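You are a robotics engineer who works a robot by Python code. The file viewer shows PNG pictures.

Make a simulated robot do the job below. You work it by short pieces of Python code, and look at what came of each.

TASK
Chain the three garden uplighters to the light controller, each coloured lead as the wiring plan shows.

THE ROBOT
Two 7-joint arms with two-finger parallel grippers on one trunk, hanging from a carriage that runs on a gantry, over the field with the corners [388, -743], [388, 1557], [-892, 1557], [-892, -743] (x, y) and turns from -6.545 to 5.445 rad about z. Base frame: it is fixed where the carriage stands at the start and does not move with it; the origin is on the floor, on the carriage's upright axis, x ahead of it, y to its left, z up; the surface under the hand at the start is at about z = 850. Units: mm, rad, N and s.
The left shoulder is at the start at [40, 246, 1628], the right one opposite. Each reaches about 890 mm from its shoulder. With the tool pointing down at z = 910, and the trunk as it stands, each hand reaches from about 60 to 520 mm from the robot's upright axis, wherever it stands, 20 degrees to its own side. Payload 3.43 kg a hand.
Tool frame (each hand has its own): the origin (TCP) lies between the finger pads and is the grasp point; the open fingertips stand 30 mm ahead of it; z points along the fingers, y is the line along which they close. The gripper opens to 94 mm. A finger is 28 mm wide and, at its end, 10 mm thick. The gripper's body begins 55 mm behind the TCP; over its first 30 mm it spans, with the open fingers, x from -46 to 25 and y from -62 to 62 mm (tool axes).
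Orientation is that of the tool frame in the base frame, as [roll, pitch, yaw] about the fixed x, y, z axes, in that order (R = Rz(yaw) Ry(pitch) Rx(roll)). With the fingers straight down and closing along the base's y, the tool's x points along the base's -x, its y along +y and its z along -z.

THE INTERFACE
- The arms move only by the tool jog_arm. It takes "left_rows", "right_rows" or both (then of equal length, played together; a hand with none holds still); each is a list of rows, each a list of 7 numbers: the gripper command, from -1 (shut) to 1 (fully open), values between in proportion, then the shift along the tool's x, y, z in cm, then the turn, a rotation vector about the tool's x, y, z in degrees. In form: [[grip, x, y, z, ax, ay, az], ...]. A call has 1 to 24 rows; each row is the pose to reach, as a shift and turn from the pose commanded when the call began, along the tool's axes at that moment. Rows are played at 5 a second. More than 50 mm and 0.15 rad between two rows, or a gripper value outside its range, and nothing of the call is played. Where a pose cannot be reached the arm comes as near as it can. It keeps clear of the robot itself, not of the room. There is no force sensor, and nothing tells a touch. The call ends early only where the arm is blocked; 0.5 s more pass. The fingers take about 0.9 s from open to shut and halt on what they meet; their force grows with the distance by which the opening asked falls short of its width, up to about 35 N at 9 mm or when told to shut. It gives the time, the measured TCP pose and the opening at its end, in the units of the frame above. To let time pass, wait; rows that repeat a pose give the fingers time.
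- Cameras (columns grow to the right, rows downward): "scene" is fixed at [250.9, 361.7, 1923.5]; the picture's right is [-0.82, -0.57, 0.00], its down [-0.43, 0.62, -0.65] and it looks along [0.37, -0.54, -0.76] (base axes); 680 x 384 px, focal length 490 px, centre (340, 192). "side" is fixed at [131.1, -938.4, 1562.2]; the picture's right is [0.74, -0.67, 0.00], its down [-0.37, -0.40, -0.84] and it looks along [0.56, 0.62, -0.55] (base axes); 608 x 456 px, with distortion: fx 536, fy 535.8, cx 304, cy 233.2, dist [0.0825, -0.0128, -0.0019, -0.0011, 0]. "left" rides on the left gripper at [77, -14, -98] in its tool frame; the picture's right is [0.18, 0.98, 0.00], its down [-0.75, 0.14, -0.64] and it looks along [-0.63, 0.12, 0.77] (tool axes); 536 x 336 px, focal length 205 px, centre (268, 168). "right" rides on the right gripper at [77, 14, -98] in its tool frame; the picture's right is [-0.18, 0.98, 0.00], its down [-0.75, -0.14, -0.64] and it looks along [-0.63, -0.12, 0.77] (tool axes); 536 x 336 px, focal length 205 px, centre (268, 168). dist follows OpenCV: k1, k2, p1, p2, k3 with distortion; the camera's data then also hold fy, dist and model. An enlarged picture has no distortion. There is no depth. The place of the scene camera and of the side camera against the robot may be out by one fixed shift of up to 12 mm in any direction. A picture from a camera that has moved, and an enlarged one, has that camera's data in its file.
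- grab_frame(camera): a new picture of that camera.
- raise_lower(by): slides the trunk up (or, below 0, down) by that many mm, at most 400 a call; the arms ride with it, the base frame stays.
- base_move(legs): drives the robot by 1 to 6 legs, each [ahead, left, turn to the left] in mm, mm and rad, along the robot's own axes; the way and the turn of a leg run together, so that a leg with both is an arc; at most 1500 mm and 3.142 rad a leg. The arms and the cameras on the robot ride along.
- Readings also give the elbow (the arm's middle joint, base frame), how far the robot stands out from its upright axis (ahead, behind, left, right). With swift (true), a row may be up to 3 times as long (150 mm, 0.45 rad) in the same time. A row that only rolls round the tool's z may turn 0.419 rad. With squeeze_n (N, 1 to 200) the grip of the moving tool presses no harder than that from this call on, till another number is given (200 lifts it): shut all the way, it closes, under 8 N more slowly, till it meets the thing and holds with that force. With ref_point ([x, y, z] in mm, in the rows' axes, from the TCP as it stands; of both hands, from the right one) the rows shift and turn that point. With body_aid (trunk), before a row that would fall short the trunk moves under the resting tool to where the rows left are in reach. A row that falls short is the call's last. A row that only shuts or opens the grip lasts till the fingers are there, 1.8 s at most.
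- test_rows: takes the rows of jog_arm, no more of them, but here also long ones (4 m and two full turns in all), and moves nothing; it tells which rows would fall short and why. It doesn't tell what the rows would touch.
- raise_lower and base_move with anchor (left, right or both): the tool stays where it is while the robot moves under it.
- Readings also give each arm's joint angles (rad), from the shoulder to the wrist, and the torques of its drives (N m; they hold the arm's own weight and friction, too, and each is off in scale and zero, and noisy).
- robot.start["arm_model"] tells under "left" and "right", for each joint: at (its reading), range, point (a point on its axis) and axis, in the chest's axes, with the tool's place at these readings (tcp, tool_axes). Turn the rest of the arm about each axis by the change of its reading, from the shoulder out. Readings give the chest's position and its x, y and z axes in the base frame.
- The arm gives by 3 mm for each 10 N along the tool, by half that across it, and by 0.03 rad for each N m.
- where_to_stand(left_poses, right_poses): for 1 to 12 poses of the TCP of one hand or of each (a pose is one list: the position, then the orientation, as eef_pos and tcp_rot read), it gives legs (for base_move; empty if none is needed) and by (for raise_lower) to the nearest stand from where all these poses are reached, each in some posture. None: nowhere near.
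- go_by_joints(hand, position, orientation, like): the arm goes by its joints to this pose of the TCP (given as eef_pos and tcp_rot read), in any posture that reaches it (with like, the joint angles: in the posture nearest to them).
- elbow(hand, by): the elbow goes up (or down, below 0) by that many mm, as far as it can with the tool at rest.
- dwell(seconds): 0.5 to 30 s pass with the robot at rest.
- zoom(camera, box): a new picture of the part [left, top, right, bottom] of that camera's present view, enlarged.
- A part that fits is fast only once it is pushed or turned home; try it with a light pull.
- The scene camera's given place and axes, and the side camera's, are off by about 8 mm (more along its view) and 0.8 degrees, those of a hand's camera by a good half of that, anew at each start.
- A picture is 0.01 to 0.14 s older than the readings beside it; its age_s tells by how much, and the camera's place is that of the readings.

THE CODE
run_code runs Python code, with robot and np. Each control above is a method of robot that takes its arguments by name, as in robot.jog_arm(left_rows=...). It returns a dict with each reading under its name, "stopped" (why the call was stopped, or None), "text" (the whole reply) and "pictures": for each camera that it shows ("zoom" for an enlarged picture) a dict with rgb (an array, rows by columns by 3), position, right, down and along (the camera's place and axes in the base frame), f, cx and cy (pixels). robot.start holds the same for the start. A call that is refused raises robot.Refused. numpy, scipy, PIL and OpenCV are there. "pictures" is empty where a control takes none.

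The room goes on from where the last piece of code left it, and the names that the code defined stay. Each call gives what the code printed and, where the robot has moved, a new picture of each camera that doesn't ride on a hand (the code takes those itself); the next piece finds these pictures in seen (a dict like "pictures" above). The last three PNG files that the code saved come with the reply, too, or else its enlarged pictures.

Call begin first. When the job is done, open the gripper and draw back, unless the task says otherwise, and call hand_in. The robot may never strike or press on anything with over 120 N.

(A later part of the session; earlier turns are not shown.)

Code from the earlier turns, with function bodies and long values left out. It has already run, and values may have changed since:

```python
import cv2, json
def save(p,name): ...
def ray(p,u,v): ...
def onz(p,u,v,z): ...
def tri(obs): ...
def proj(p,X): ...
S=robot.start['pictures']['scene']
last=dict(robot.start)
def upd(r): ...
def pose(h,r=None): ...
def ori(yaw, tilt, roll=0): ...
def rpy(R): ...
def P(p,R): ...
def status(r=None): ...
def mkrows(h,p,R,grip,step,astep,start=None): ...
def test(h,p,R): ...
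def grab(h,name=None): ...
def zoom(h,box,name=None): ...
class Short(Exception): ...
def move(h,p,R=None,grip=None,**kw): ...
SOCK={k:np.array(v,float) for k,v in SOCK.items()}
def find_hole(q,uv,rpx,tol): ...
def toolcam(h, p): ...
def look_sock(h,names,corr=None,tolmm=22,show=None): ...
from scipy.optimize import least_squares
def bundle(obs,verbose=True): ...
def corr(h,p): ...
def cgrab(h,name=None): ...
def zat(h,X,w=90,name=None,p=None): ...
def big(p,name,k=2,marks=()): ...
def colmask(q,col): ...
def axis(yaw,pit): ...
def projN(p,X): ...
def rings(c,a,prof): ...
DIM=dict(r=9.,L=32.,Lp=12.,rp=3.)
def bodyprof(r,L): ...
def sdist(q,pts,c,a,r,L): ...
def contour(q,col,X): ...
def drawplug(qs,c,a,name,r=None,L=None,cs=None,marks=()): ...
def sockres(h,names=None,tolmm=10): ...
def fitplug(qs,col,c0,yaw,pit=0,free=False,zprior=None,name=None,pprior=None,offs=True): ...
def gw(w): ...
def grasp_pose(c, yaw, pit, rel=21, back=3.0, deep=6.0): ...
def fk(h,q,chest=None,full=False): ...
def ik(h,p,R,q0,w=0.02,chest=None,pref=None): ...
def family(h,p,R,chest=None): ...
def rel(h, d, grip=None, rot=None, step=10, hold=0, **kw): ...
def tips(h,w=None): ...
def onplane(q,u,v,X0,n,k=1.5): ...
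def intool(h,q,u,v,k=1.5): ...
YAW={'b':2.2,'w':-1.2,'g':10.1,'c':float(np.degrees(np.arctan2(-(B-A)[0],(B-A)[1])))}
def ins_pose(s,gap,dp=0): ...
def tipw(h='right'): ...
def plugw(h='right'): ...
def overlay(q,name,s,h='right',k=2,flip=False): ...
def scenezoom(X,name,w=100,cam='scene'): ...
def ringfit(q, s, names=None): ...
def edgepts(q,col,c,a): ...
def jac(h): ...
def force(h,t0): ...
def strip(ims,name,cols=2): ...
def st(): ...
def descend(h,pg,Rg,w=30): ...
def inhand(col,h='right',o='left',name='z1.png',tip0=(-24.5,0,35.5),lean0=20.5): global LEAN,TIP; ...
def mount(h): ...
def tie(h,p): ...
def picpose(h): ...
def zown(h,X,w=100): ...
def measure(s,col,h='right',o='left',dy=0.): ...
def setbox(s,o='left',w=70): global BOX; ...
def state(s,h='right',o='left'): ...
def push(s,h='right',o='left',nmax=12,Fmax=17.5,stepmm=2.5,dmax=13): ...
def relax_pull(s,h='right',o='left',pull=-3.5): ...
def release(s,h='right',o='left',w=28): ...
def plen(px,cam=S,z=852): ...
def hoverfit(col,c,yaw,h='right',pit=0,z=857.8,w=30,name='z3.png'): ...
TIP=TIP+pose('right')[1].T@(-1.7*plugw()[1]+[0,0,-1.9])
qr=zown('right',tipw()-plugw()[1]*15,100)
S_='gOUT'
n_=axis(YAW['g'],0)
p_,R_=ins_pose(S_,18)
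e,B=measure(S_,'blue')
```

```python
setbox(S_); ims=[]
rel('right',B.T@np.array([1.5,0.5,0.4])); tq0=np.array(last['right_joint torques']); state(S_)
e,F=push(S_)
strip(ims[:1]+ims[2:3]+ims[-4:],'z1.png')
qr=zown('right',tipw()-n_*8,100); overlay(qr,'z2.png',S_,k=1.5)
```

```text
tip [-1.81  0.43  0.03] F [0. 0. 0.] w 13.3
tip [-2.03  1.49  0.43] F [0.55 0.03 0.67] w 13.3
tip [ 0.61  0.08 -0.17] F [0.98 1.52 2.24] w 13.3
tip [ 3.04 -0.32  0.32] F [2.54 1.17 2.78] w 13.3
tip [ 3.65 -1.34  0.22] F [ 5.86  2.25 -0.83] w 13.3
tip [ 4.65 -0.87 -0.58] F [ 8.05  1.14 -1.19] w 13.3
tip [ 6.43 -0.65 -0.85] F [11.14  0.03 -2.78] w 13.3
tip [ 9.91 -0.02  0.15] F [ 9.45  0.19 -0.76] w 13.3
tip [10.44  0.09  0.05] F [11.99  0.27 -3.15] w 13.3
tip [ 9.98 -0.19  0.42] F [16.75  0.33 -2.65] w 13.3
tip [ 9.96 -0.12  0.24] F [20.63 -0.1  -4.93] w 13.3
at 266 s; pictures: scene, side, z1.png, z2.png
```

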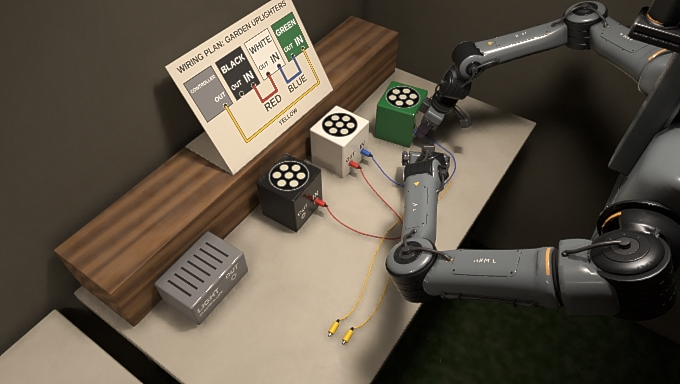

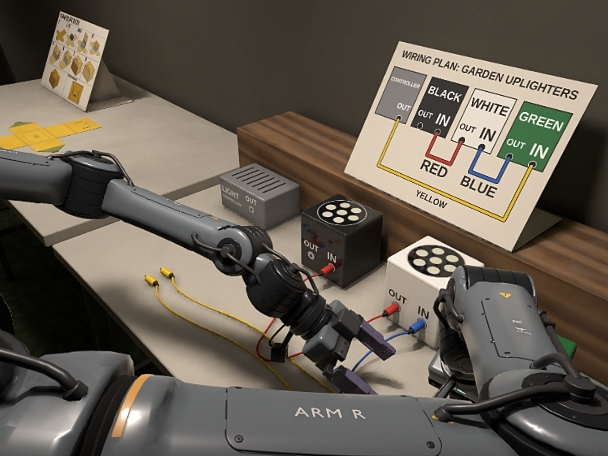

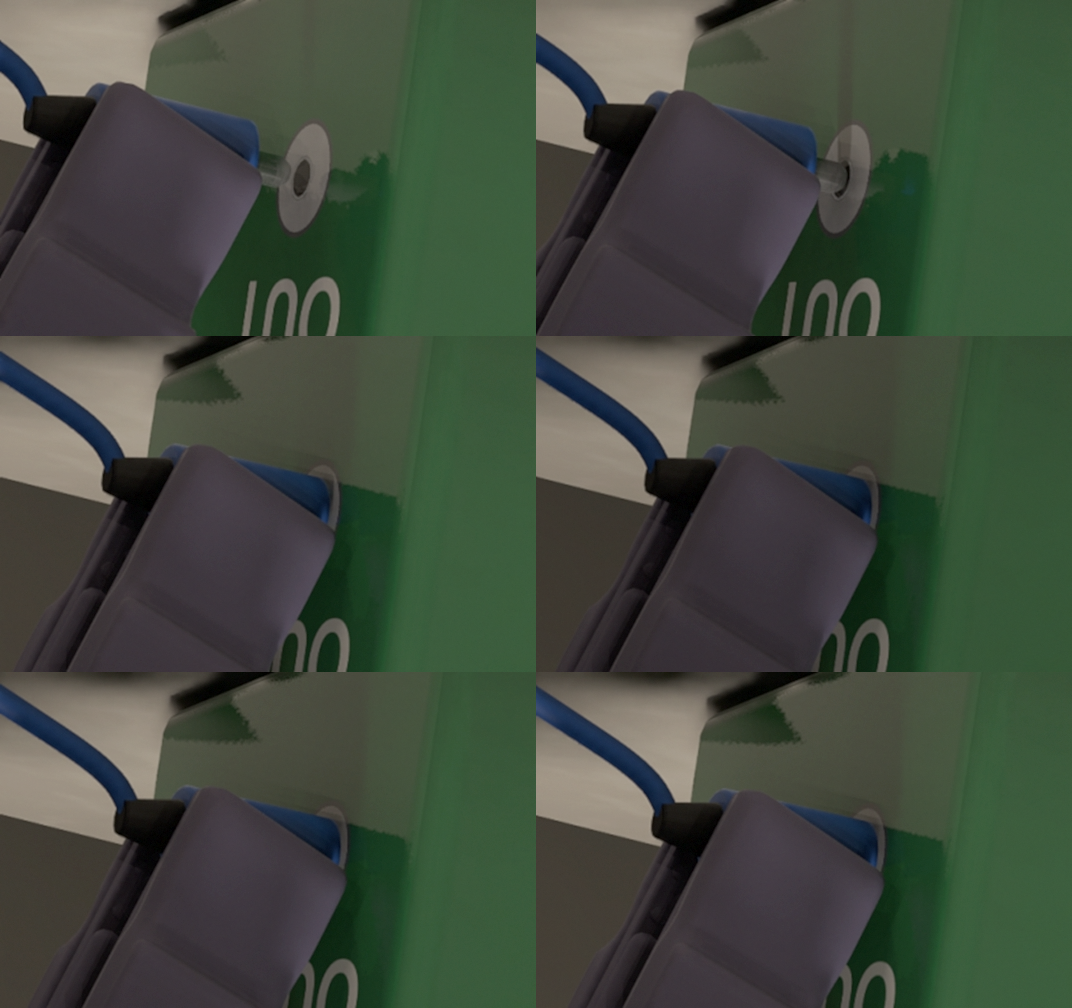

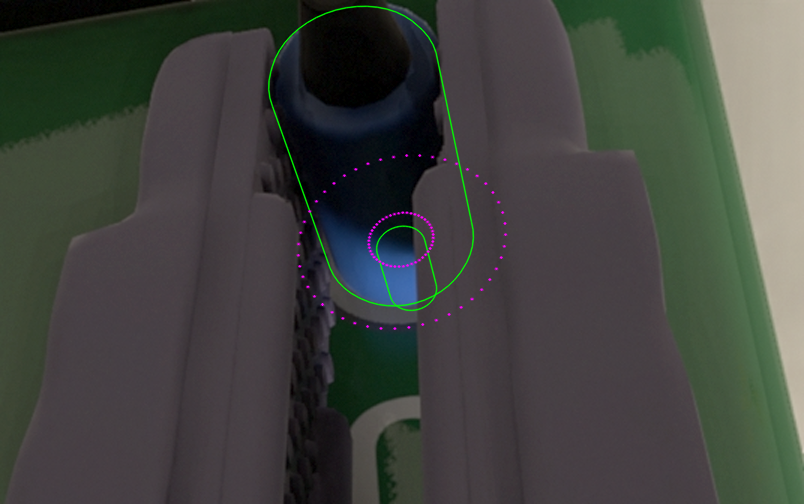

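```python
ims=[]
e=relax_pull(S_)
if e[0]>8: release(S_)
strip(ims[1:],'z1.png')
ql=zat('left',SOCK[S_]+[-15,0,0],80); big(ql,'z2.png',1.5)
move('left',[580,-400,1010],ori(-50,45)); move('left',[560,-130,1020],ori(-30,45))
move('right',[620,-650,1040],ori(15,21)); status()
z=scenezoom([600,-480,880],'z3.png',260)
```

```text
tip [10.16 -0.17  0.42] F [7.34 0.58 0.06] w 13.3
tip [10.03 -0.    0.43] F [0.15 1.39 1.79] w 13.3
tip [10.02 -0.16  0.47] F [-5.21  1.03  3.96] w 13.3
tip [10.02 -0.04  0.47] F [-0.41  0.03 -0.76] w 13.3
move err left [ 1.7 -1.8  1.7] 0.25484801554265285 
move err right [-1.1  2.2  0.1] 0.22179179348239508 
left [ 560.6 -130.2 1019.2] w 94.0 q [ 0.98  1.41 -1.32  2.17 -0.52 -0.32  1.51] elb [ 193.   156.6 1272.9]
right [ 621.1 -652.2 1039.9] w 27.5 q [ 1.59  0.87 -1.67  1.85 -1.2  -0.25  2.24] elb [ 361.4 -904.2 1317.7]
base [77.4, -417.1, -0.003] chest [76.9, -419.3, 1315.2] t 278.2 stopped None
at 278 s; pictures: scene, side, z1.png, z2.png, z3.png
```

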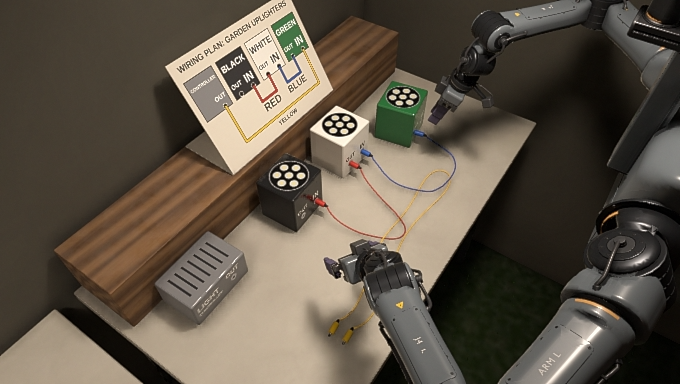

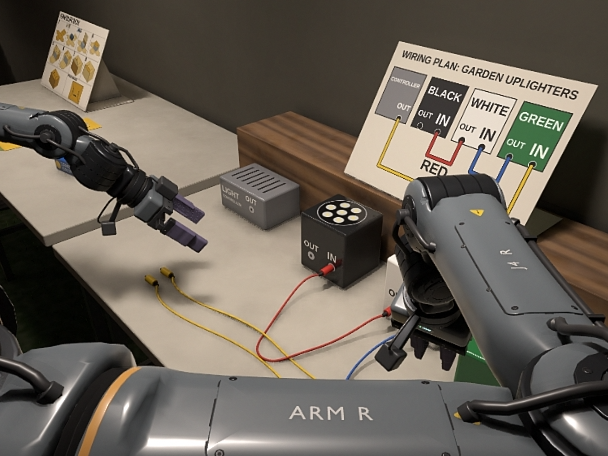

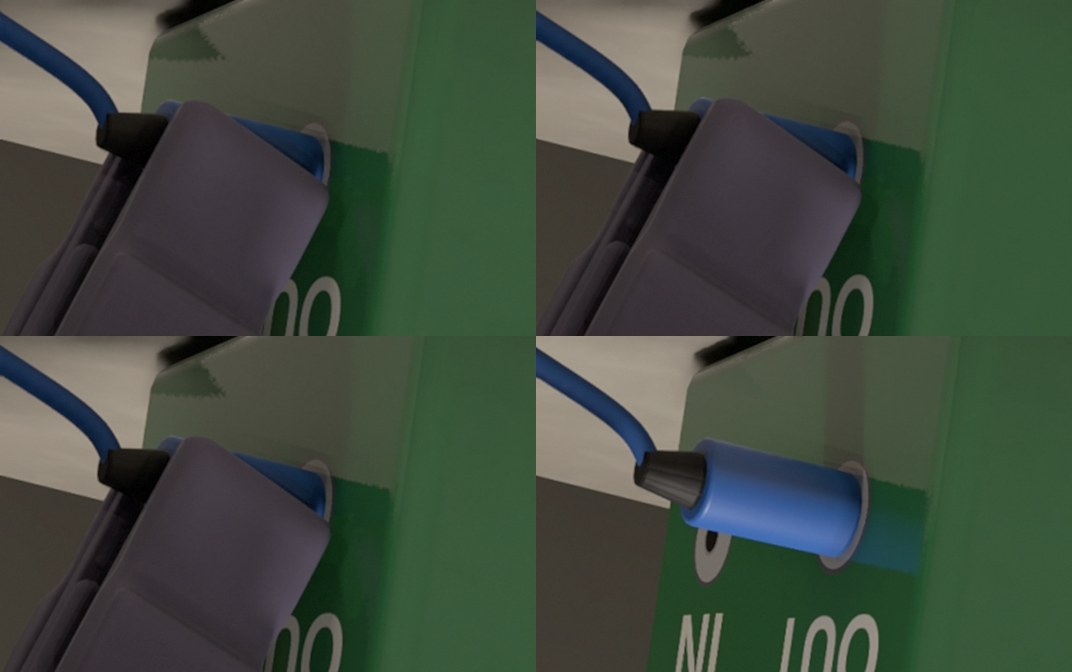

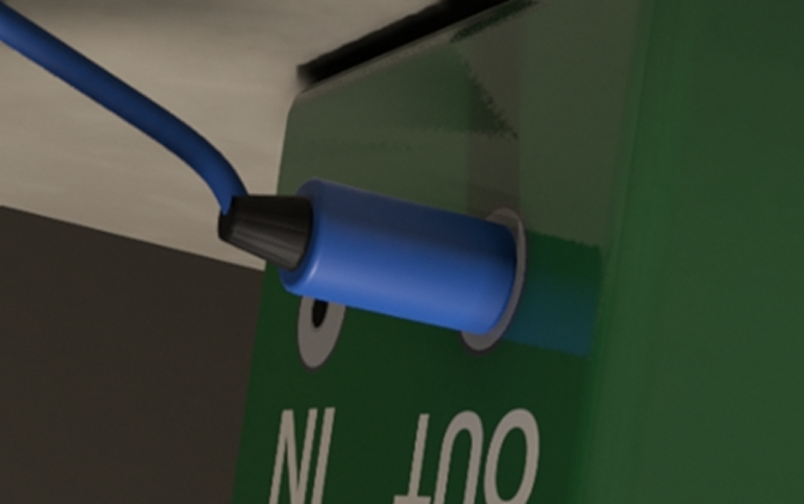

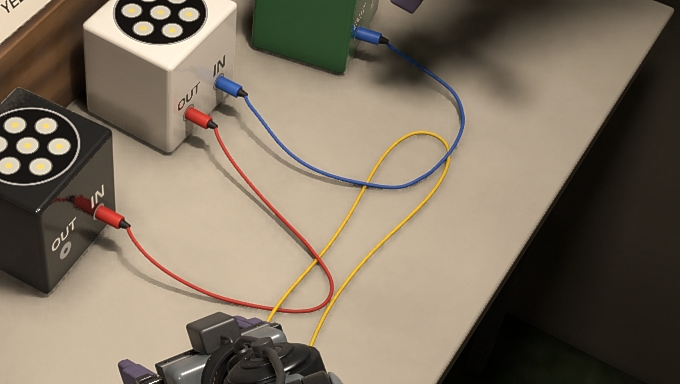

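```python
r=upd(robot.base_move(legs=[[0,300,0]])); status()
move('right',[570,-150,1000],ori(10,21)); move('right',[560,-50,945],ori(0,15)); status()
cy1=np.array([545,-33,858.]);cy2=np.array([505,-36,858.])
pr=cgrab('right'); big(pr,'z1.png',1.5,marks=[cy1,cy2])
qy1=zat('right',cy1,110); qy2=zat('right',cy2,130)
x1=fitplug([qy1],'yellow',cy1,85,0,zprior=857.8,pprior=0,name='z2.png'); print(x1)
x2=fitplug([qy2],'yellow',cy2,85,0,zprior=857.8,pprior=0,name='z3.png'); print(x2)
```

```text
left [ 562.5  160.5 1018.2] w 94.0 q [ 0.98  1.41 -1.32  2.17 -0.52 -0.32  1.51] elb [ 199.3  453.3 1272.4]
right [ 619.9 -358.5 1038.8] w 27.5 q [ 1.59  0.87 -1.67  1.85 -1.2  -0.25  2.25] elb [ 359.5 -614.  1319.2]
base [78.0, -122.2, -0.004] chest [79.3, -123.7, 1316.1] t 280.5 stopped None
move err right [-1.9  3.8 -1.9] 0.1773907163595708 
move err right [ 1.4 -2.6 -1.7] 0.13605335740061686 
left [ 562.6  160.4 1018.3] w 94.0 q [ 0.99  1.41 -1.33  2.17 -0.52 -0.32  1.51] elb [ 200.   453.1 1275.4]
right [558.6 -47.4 946.7] w 27.5 q [ 1.45 -0.05 -1.76  1.38 -1.33 -0.34  2.99] elb [ 449.1 -320.  1268.8]
base [78.0, -121.7, -0.004] chest [78.1, -122.7, 1315.0] t 283.9 stopped None
[543.81 -34.56 857.97  96.06   0.02   7.5   28.     0.     0.  ]
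[499.7  -37.47 857.92  94.26   0.07   7.5   28.     0.     0.  ]
at 284 s; pictures: scene, side, z1.png, z2.png, z3.png
```

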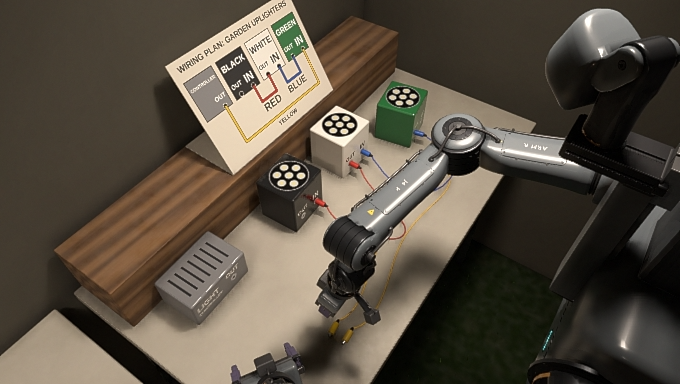

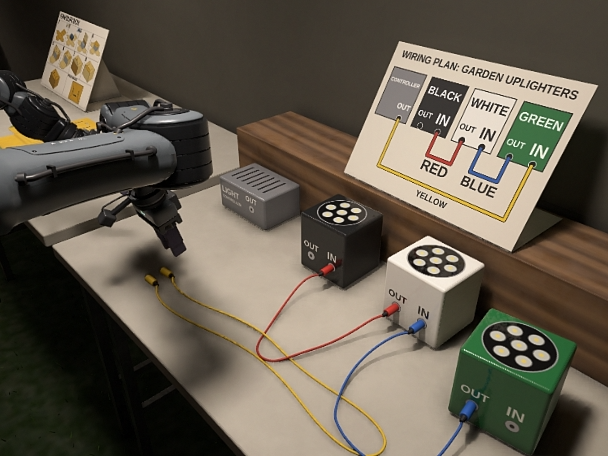

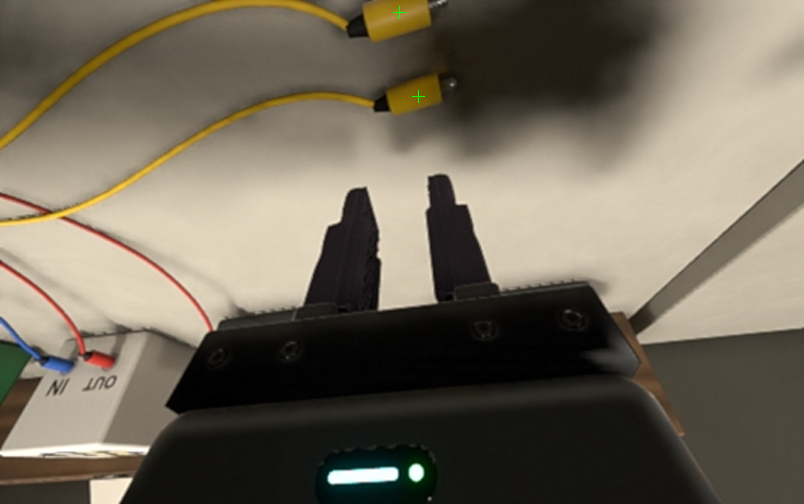

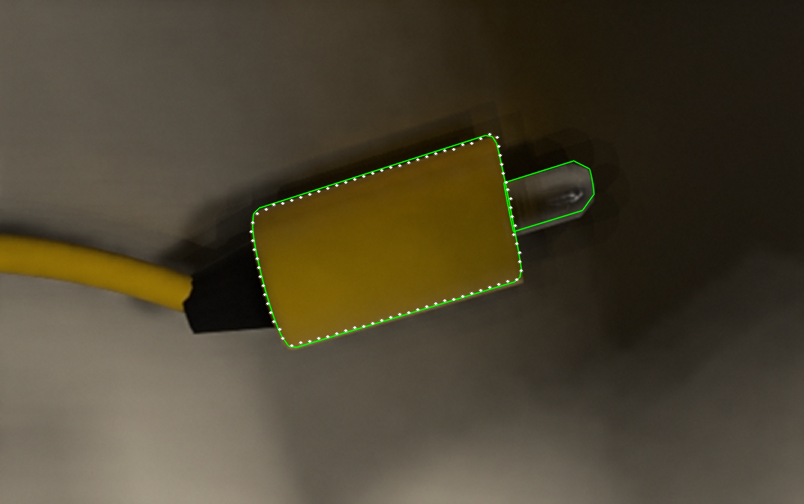

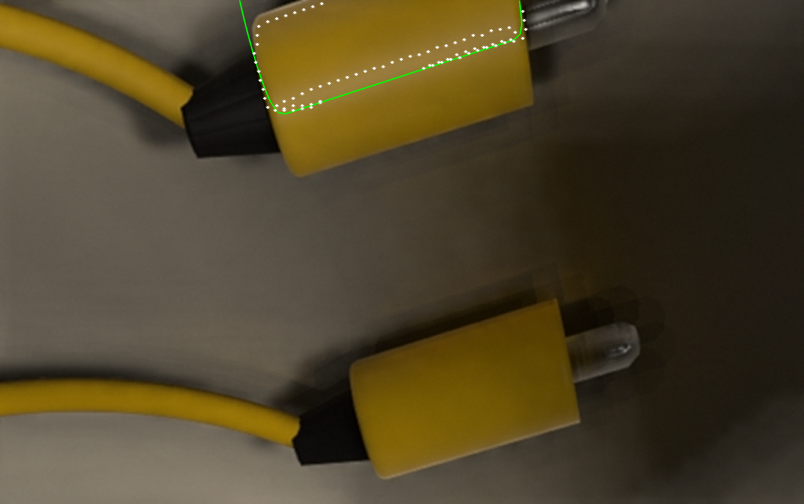

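```python
_cm=colmask
def colmask(q,col):
    if col!='yellow': return _cm(q,col)
    a=cv2.GaussianBlur(np.asarray(q['rgb']).astype(np.float32),(0,0),0.8); R_,G_,B_=a[...,0],a[...,1],a[...,2]
    return ((R_>G_)&(G_>0.58*R_)&(((B_<0.62*G_)&(R_>95))|((B_<0.33*G_)&(R_>50)))).astype(np.uint8)
move('right',[555,-70,960],ori(45,20))
x=hoverfit('yellow',[543.8,-34.6],96)
x=fitplug([qy1,zat('right',x[:3],100)],'yellow',[543.8,-34.6,858],96,0,zprior=857.8,name='z1.png'); print(x)
t=test('left',[470,55,950],ori(-40,45)); print(t)
if 'every row' in t: move('left',[470,55,950],ori(-40,45))
status()
```

```text
move err right [-0.1 -0.4  3.4] 0.3417089768613602 
move err right [-0.04  0.38 -2.2 ] 0.3800398992908401 
fit [543.25 -34.34 857.74  95.82   0.09]
[543.81 -33.86 857.81  97.26   2.45   7.5   28.     0.58  -0.39  -0.28
  -0.21]
every row is in reach
left [469.5  55.7 949.1] w 94.0 q [ 0.77  1.27 -1.46  2.31 -0.25 -0.56  1.24] elb [ 214.7  434.8 1224. ]
right [543.1 -35.7 936.2] w 29.5 q [ 1.57  0.08 -1.99  1.45 -0.81  0.15  1.31] elb [ 461.6 -370.6 1302.3]
base [78.0, -121.7, -0.004] chest [78.9, -123.3, 1314.7] t 289.8 stopped None
at 290 s; pictures: scene, side, z3.png, z1.png
```

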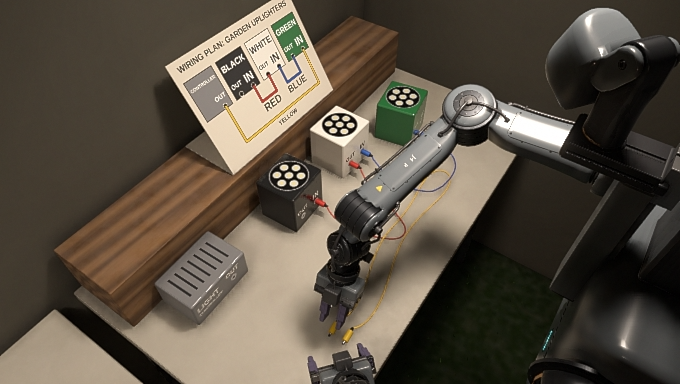

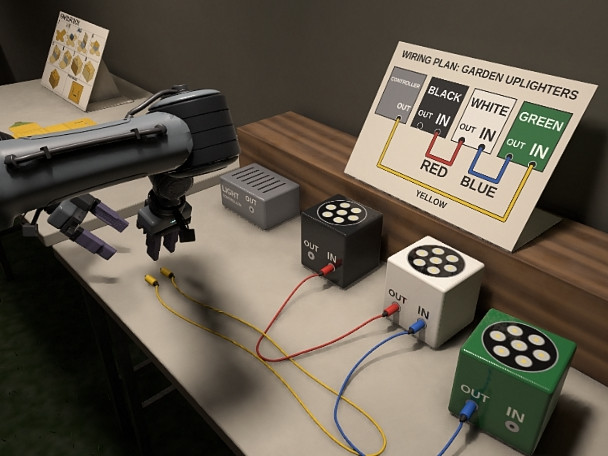

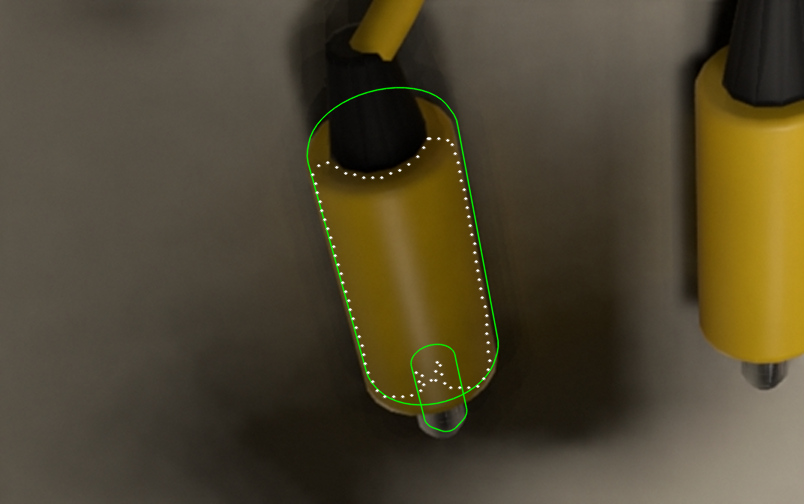

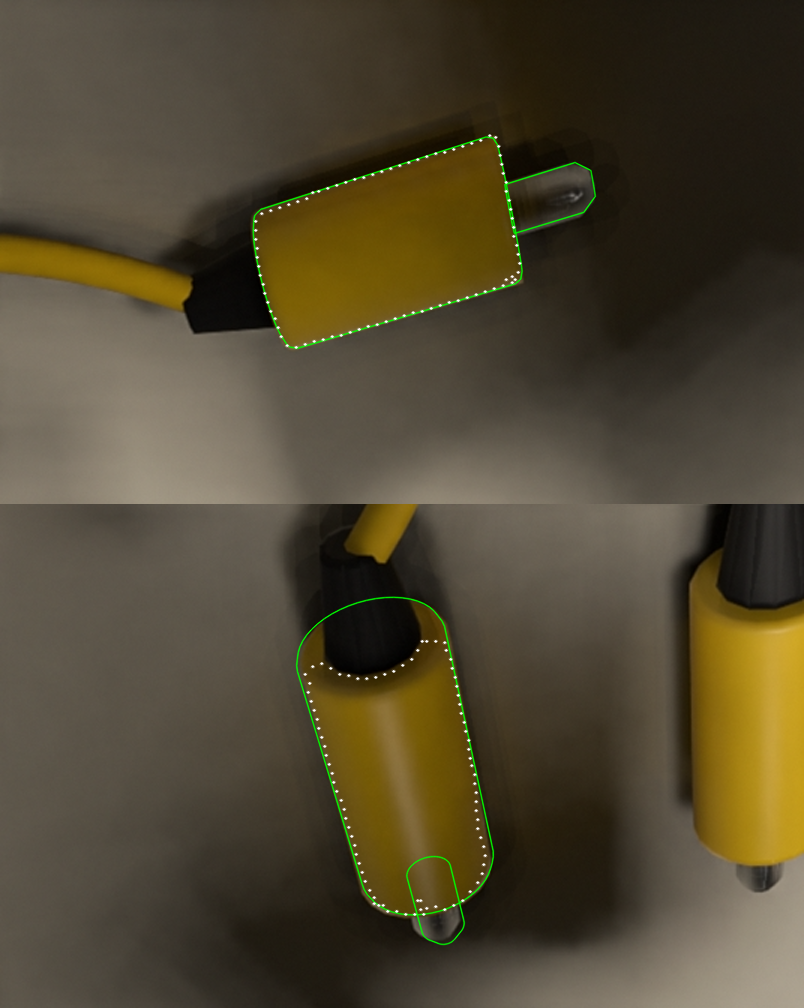

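```python
cb=[543.5,-34.2,858.3]
pg,Rg=grasp_pose(cb,96,0,rel=20.5,deep=6.0,back=3)
descend('right',pg,Rg)
qr=zown('right',cb,110); big(qr,'z1.png',1.5)
ql=zat('left',np.array(cb)+[0,0,6],90); big(ql,'z2.png',1.5,marks=tips('right'))
```

```text
move err right [-0.08 -1.95  0.5 ] 0.20864745738272844 
err [ 0.98 -0.05 -1.2 ] F [-0.01  0.6  -0.28] lowest 851.0693058905907
at 293 s; pictures: scene, side, z1.png, z2.png
```

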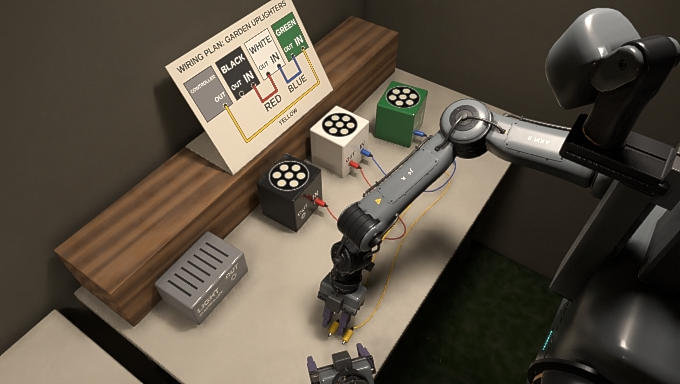

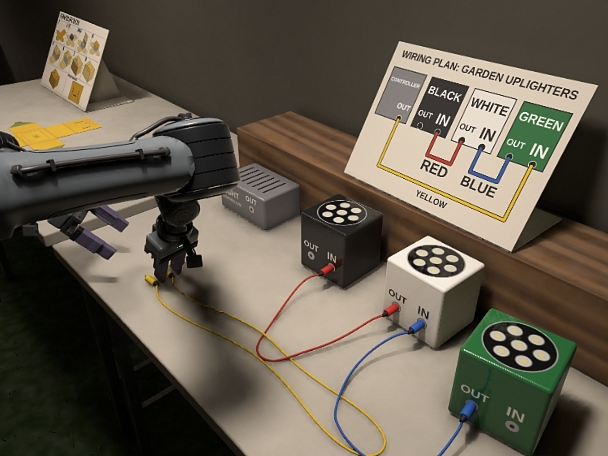

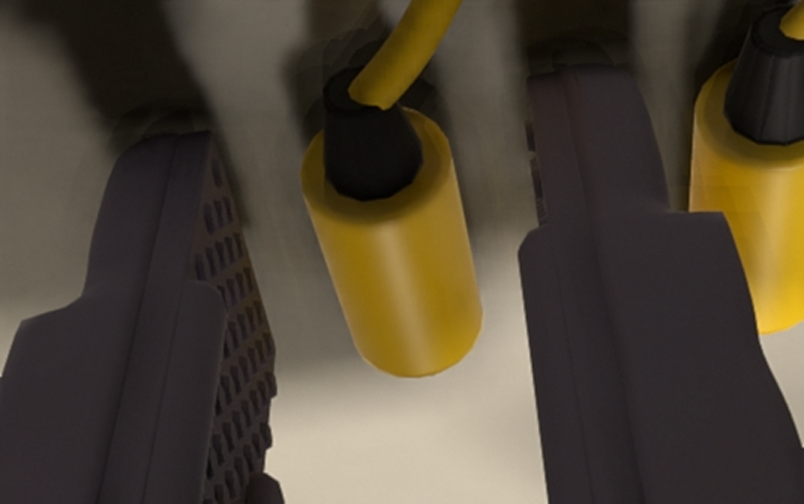

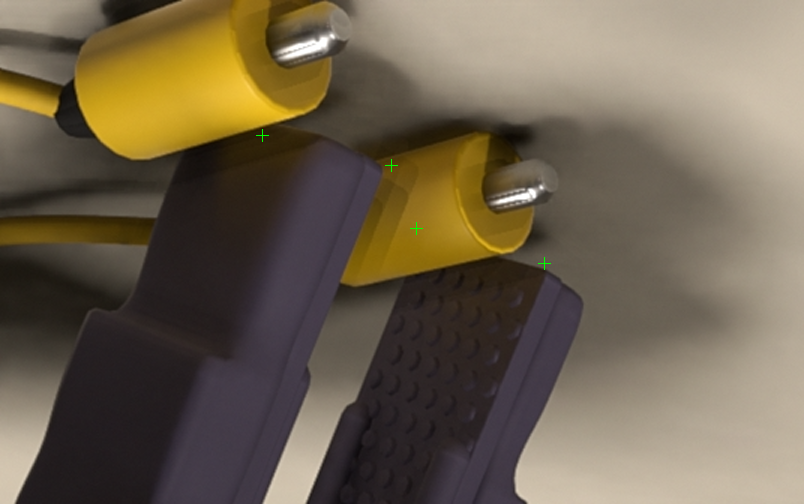

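```python
rel('right',[0,0,0],grip=-1,hold=2); print(last['right_grip_width'])
rel('right',[0,0,35],step=8); print(last['right_grip_width'])
move('right',[575,-45,930],ori(52,20.5),step=10)
ql=inhand('yellow')
def ownfix(col,h='right'):
    # shift TIP across the own camera's view so that the body's front arc fits
    global TIP
    c,a=plugw(h); q=zown(h,tipw(h)-a*15,100); p,R=pose(h)
    d=c-q['position']; d/=np.linalg.norm(d); u=np.cross(R[:,1],d); u/=np.linalg.norm(u)
    m=colmask(q,col); uv=proj(q,c+a*DIM['L']/2); x0=int(uv[0]-8)
    ys=[np.where(m[:,x])[0].max() for x in range(x0-6,x0+1)]; yb=np.mean(ys)+1.0
    def bottom(t):
        U=projN(q,rings(c+u*t,a,bodyprof(DIM['r'],DIM['L']))); return U[:,1].max()
    t=least_squares(lambda t:[bottom(t[0])-yb],[0.]).x[0]; print('own shift',t,u)
    if abs(t)<4: TIP=TIP+R.T@(u*t)
    overlay(q,'z2.png',[],k=1.5)
ownfix('yellow'); print(TIP)
```

```text
13.5
13.5
TIP [-25.34   0.    37.05] LEAN 20.79267462062355
own shift 1.317107179751131 [-0.37 -0.48 -0.8 ]
[-24.23   0.    37.76]
at 297 s; pictures: scene, side, z1.png, z2.png
```

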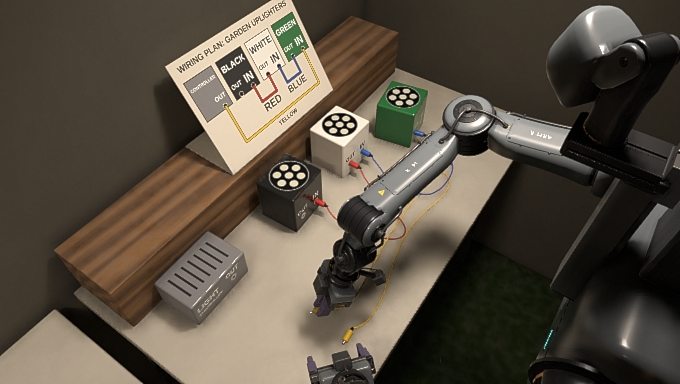

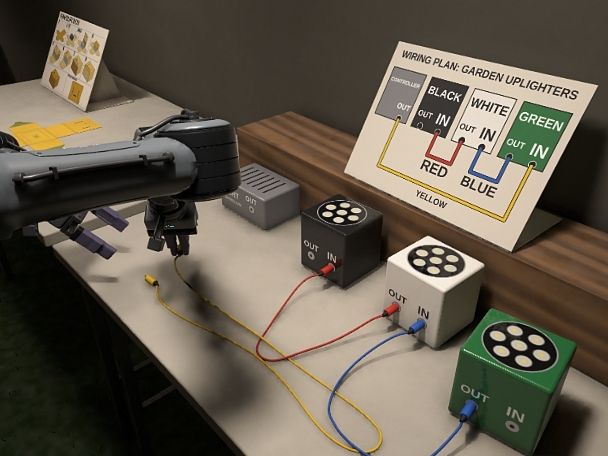

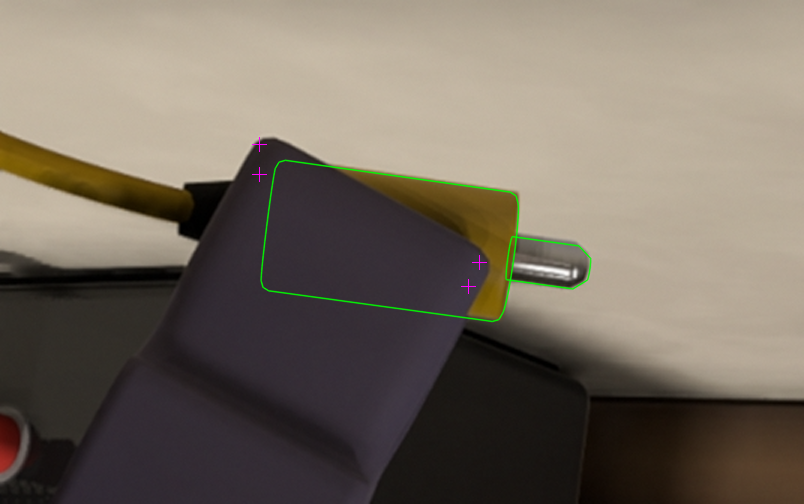

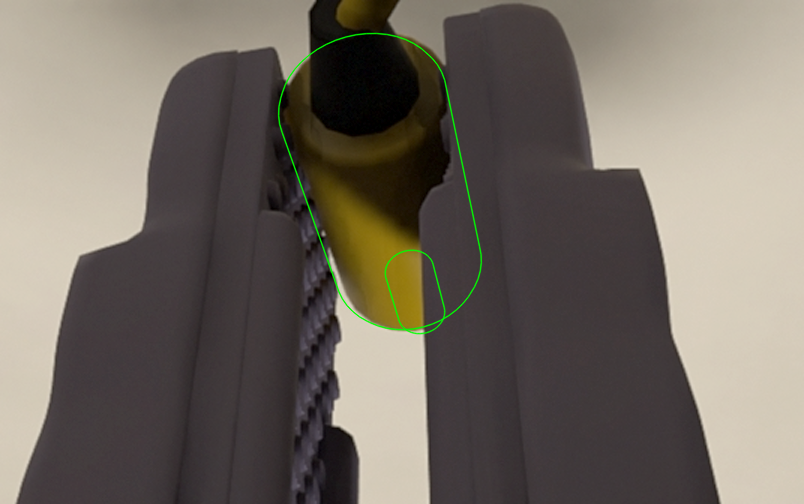

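```python
move('left',[540,140,1000],ori(-40,45))
move('right',[620,-30,945],ori(35,21),step=15)
r=upd(robot.base_move(legs=[[0,185,0]],anchor='right')); status()
S_='cOUT'; n_=axis(YAW['c'],0)
p_,R_=ins_pose(S_,18);print(p_); print(test('right',p_,R_))
move('right',p_+[-25,0,10],R_,step=15); move('right',p_,R_,step=10)
move('left',[660,220,980],ori(-60,50)); move('left',[722,140,935],ori(-70,52)); status()
print(sockres('left',['cOUT']))
e,B=measure(S_,'yellow')
```

```text
left [ 540.7  325.2 1002.1] w 94.0 q [ 0.91  1.41 -1.32  2.17 -0.48 -0.23  1.36] elb [ 193.8  633.8 1267.5]
right [620.9 -31.5 945.4] w 13.5 q [ 1.51  0.52 -1.87  1.66 -0.92 -0.25  2.04] elb [ 424.7 -330.8 1288.8]
base [81.0, 55.8, -0.007] chest [77.8, 58.4, 1316.5] t 304.1 stopped None
[752.6    7.57 921.92]
every row is in reach
left [720.6 139.  935.1] w 94.0 q [ 1.11  0.55 -1.41  1.15 -0.64  0.29  0.88] elb [ 397.6  454.2 1183.4]
right [753.2   8.5 922.7] w 13.5 q [ 1.41  0.04 -1.81  0.81 -1.02 -0.2   2.32] elb [ 454.6 -173.1 1254.9]
base [81.0, 55.9, -0.007] chest [78.8, 61.3, 1315.2] t 310.1 stopped None
{'cOUT': array([-0.06, -0.1 ,  0.42])}
reading [-17.29   0.65   0.89] pic y 0.4797571243356149 vision (in,left,up) [-16.96   0.65   1.35] own px/mm 10.2
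at 310 s; pictures: scene, side, z1.png
```

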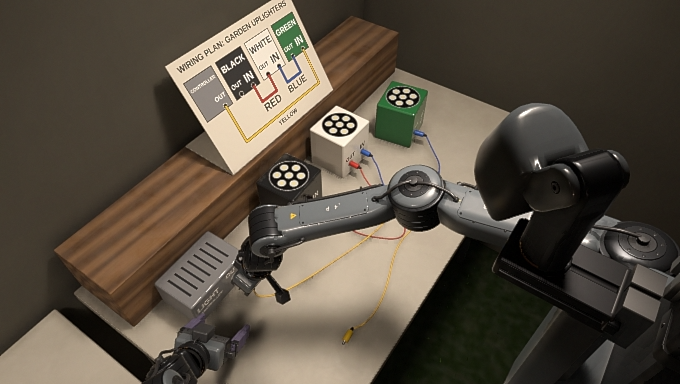

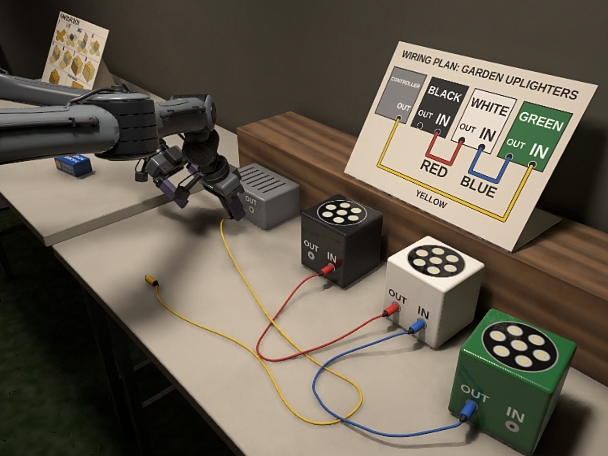

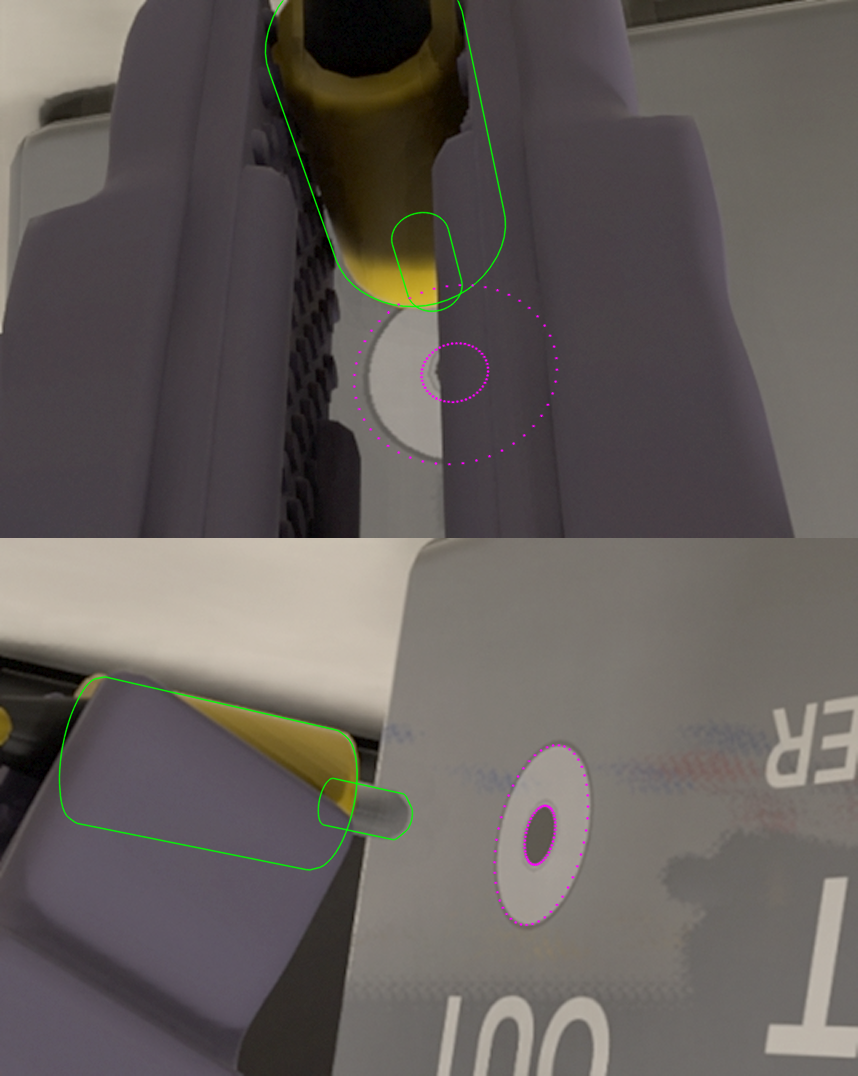

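```python
rel('right',B.T@np.array([12,0.4,-1.1]),step=4)
e,B=measure(S_,'yellow')
```

```text
reading [-3.07  1.39 -0.61] pic y 0.5456528710193173 vision (in,left,up) [-4.47  1.39  0.1 ] own px/mm 10.9
at 311 s; pictures: scene, side, z1.png
```

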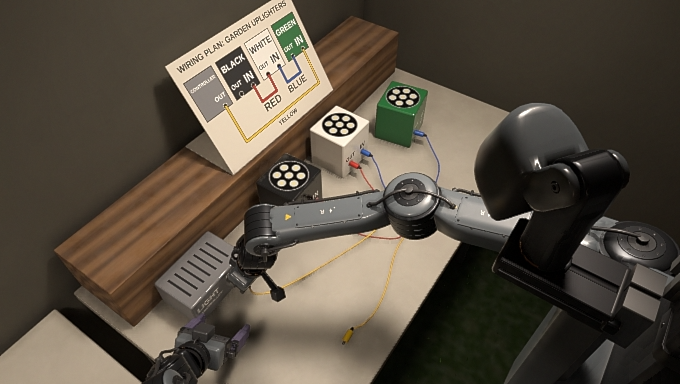

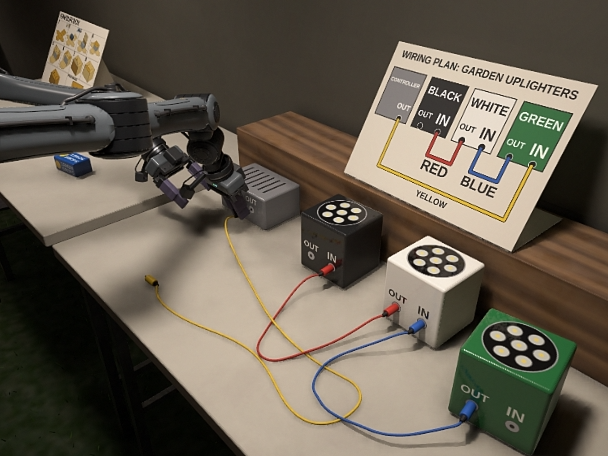

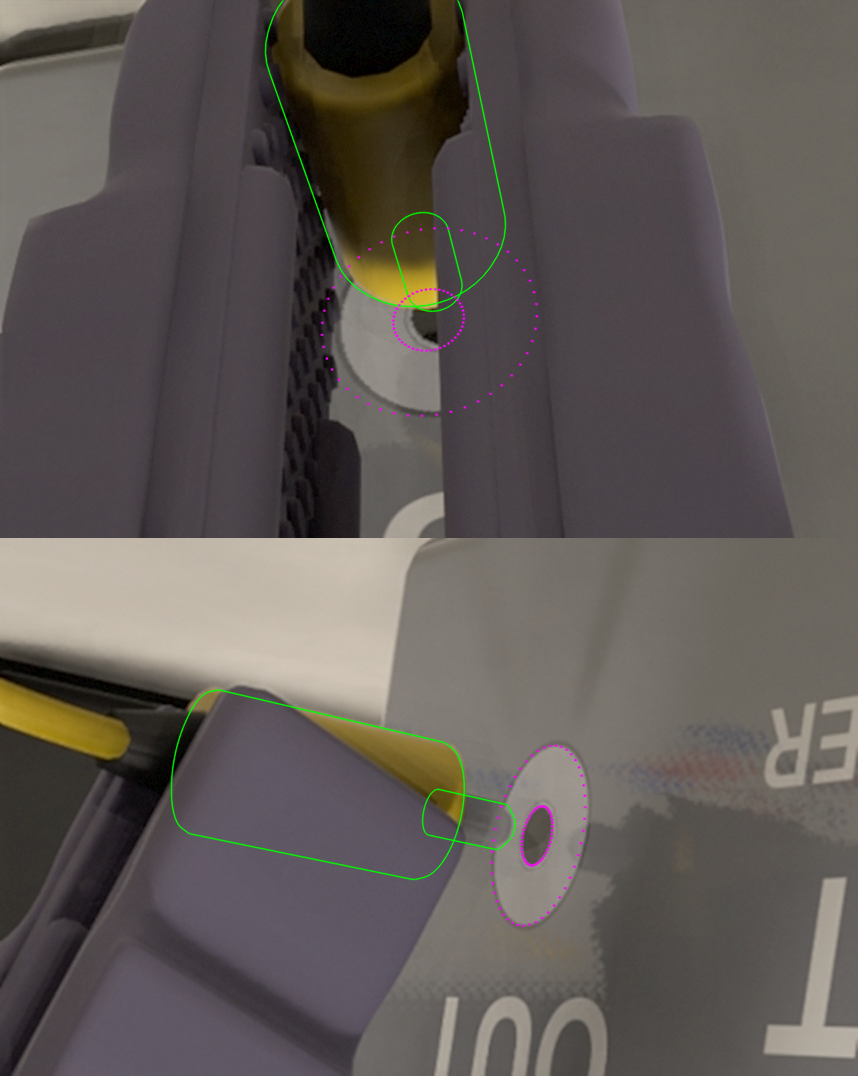

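```python
setbox(S_); ims=[]
rel('right',B.T@np.array([2,0,0.1])); tq0=np.array(last['right_joint torques']); state(S_)
e,F=push(S_,Fmax=16.5)
strip(ims[:1]+ims[2:3]+ims[-4:],'z1.png')
qr=zown('right',tipw()-n_*8,100); overlay(qr,'z2.png',S_,k=1.5)
```

```text
tip [-3.53  1.34 -0.08] F [0. 0. 0.] w 13.5
tip [ 0.27 -0.81 -1.21] F [-0.55 -0.04  0.28] w 13.5
tip [ 1.18 -0.63 -1.01] F [ 0.83 -1.65  1.2 ] w 13.5
tip [ 2.73 -0.37 -0.48] F [ 2.37 -1.2   0.08] w 13.5
tip [ 3.83  0.9  -0.36] F [ 7.   -0.01 -2.65] w 13.5
tip [ 5.37  1.55 -1.07] F [ 8.99 -0.08 -1.47] w 13.5
tip [9.25 0.68 0.03] F [ 9.    0.38 -1.14] w 13.5
tip [ 9.19  0.75 -0.64] F [12.74  0.77 -3.1 ] w 13.5
tip [ 9.21  0.67 -0.65] F [17.49  1.4  -4.79] w 13.5
at 317 s; pictures: scene, side, z1.png, z2.png
```

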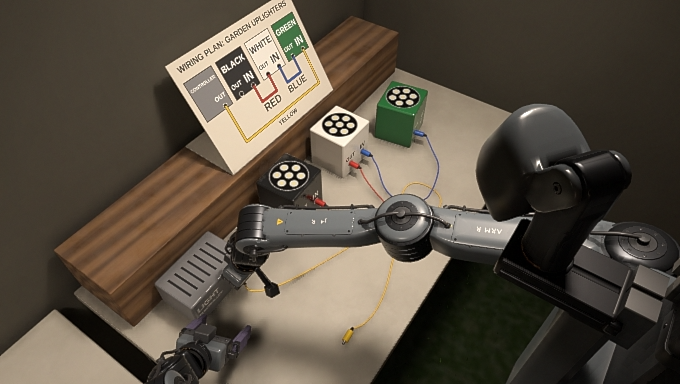

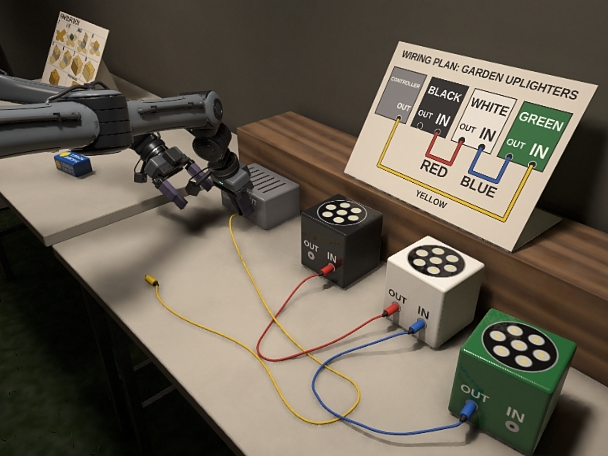

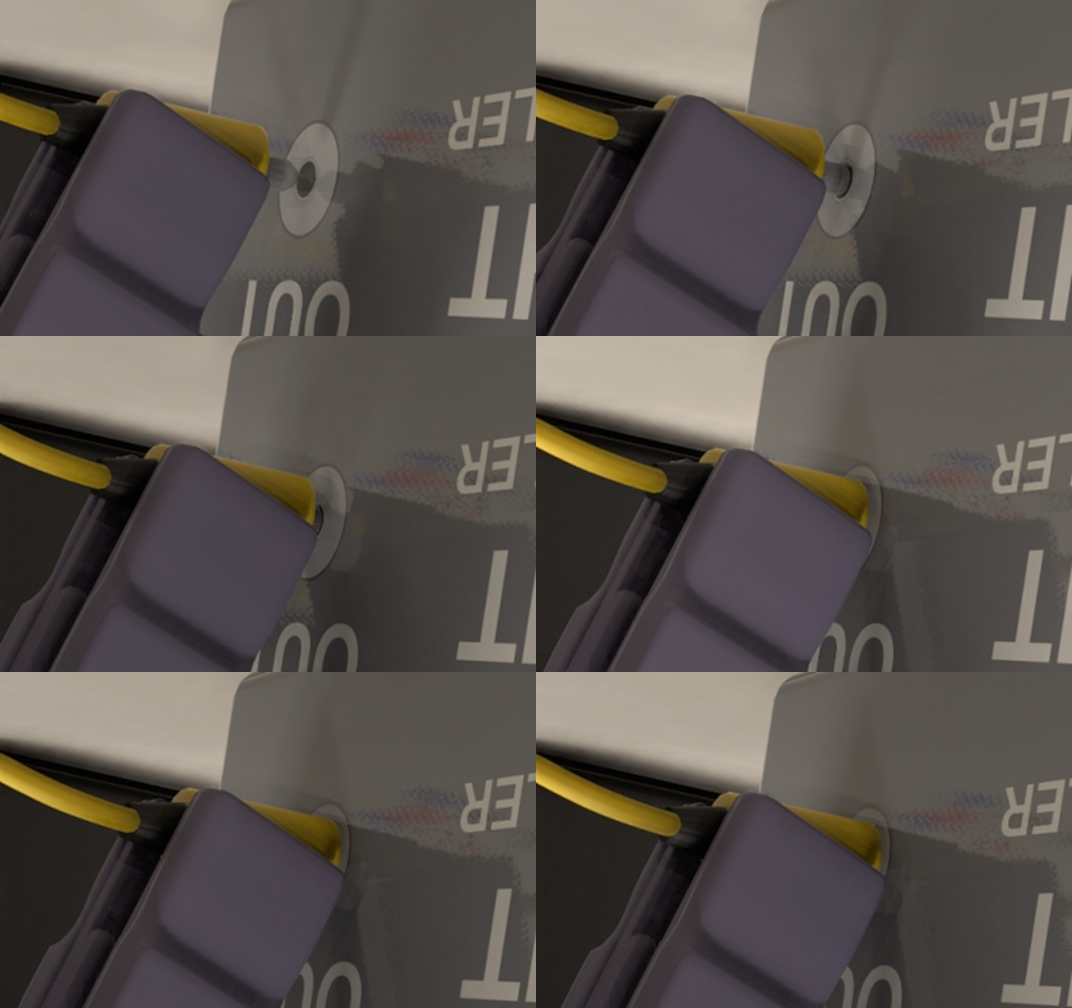

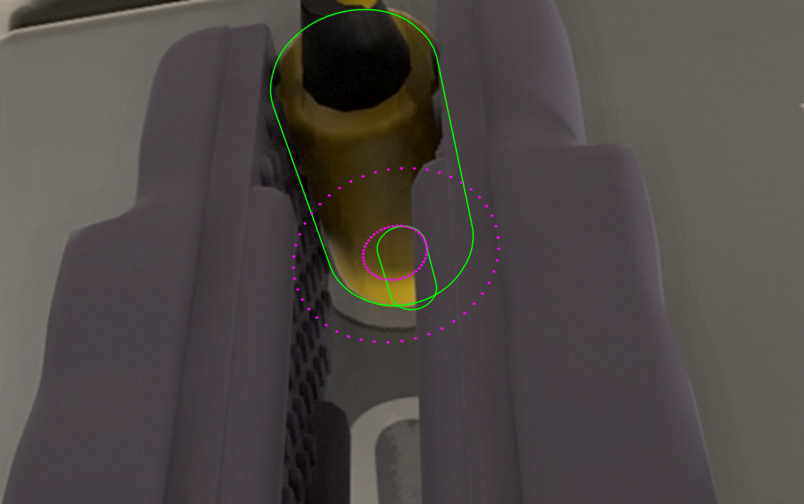

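```python
ims=[]
e=relax_pull(S_)
assert e[0]>7.8
release(S_)
ql=zat('left',SOCK[S_]+[-15,0,0],80); ims.append(ql['rgb']); strip(ims[2:],'z1.png')
move('left',[650,220,1000],ori(-55,48)); move('left',[550,330,1010],ori(-40,45))
move('right',[600,-30,990],ori(5,21)); move('right',[530,-45,945],ori(0,20)); status()
cy2=np.array([505,-37,858.])
qy2=zat('right',cy2,120)
x2=fitplug([qy2],'yellow',cy2,94,0,zprior=857.8,pprior=0,name='z2.png'); print(x2)
```

```text
tip [ 9.2   0.65 -0.6 ] F [ 6.56 -0.94  0.76] w 13.5
tip [ 9.17  0.63 -0.54] F [-6.02 -2.17  6.96] w 13.5
tip [ 9.12  0.59 -0.47] F [-3.33 -1.01  0.55] w 13.5
tip [ 9.19  0.73 -0.5 ] F [ 0.17 -0.59 -2.09] w 13.5
left [ 549.1  329.4 1010.8] w 94.0 q [ 0.96  1.41 -1.32  2.16 -0.51 -0.2   1.37] elb [ 195.6  633.9 1272.7]
right [529.5 -45.3 944.9] w 27.4 q [ 1.43  0.51 -1.78  1.96 -1.29 -0.56  2.98] elb [ 425.7 -327.8 1265.2]
base [81.0, 55.9, -0.007] chest [80.7, 60.5, 1314.5] t 328.3 stopped None
[505.5  -34.77 857.68  94.63   0.36   7.5   28.     0.     0.  ]
at 328 s; pictures: scene, side, z1.png, z2.png
```

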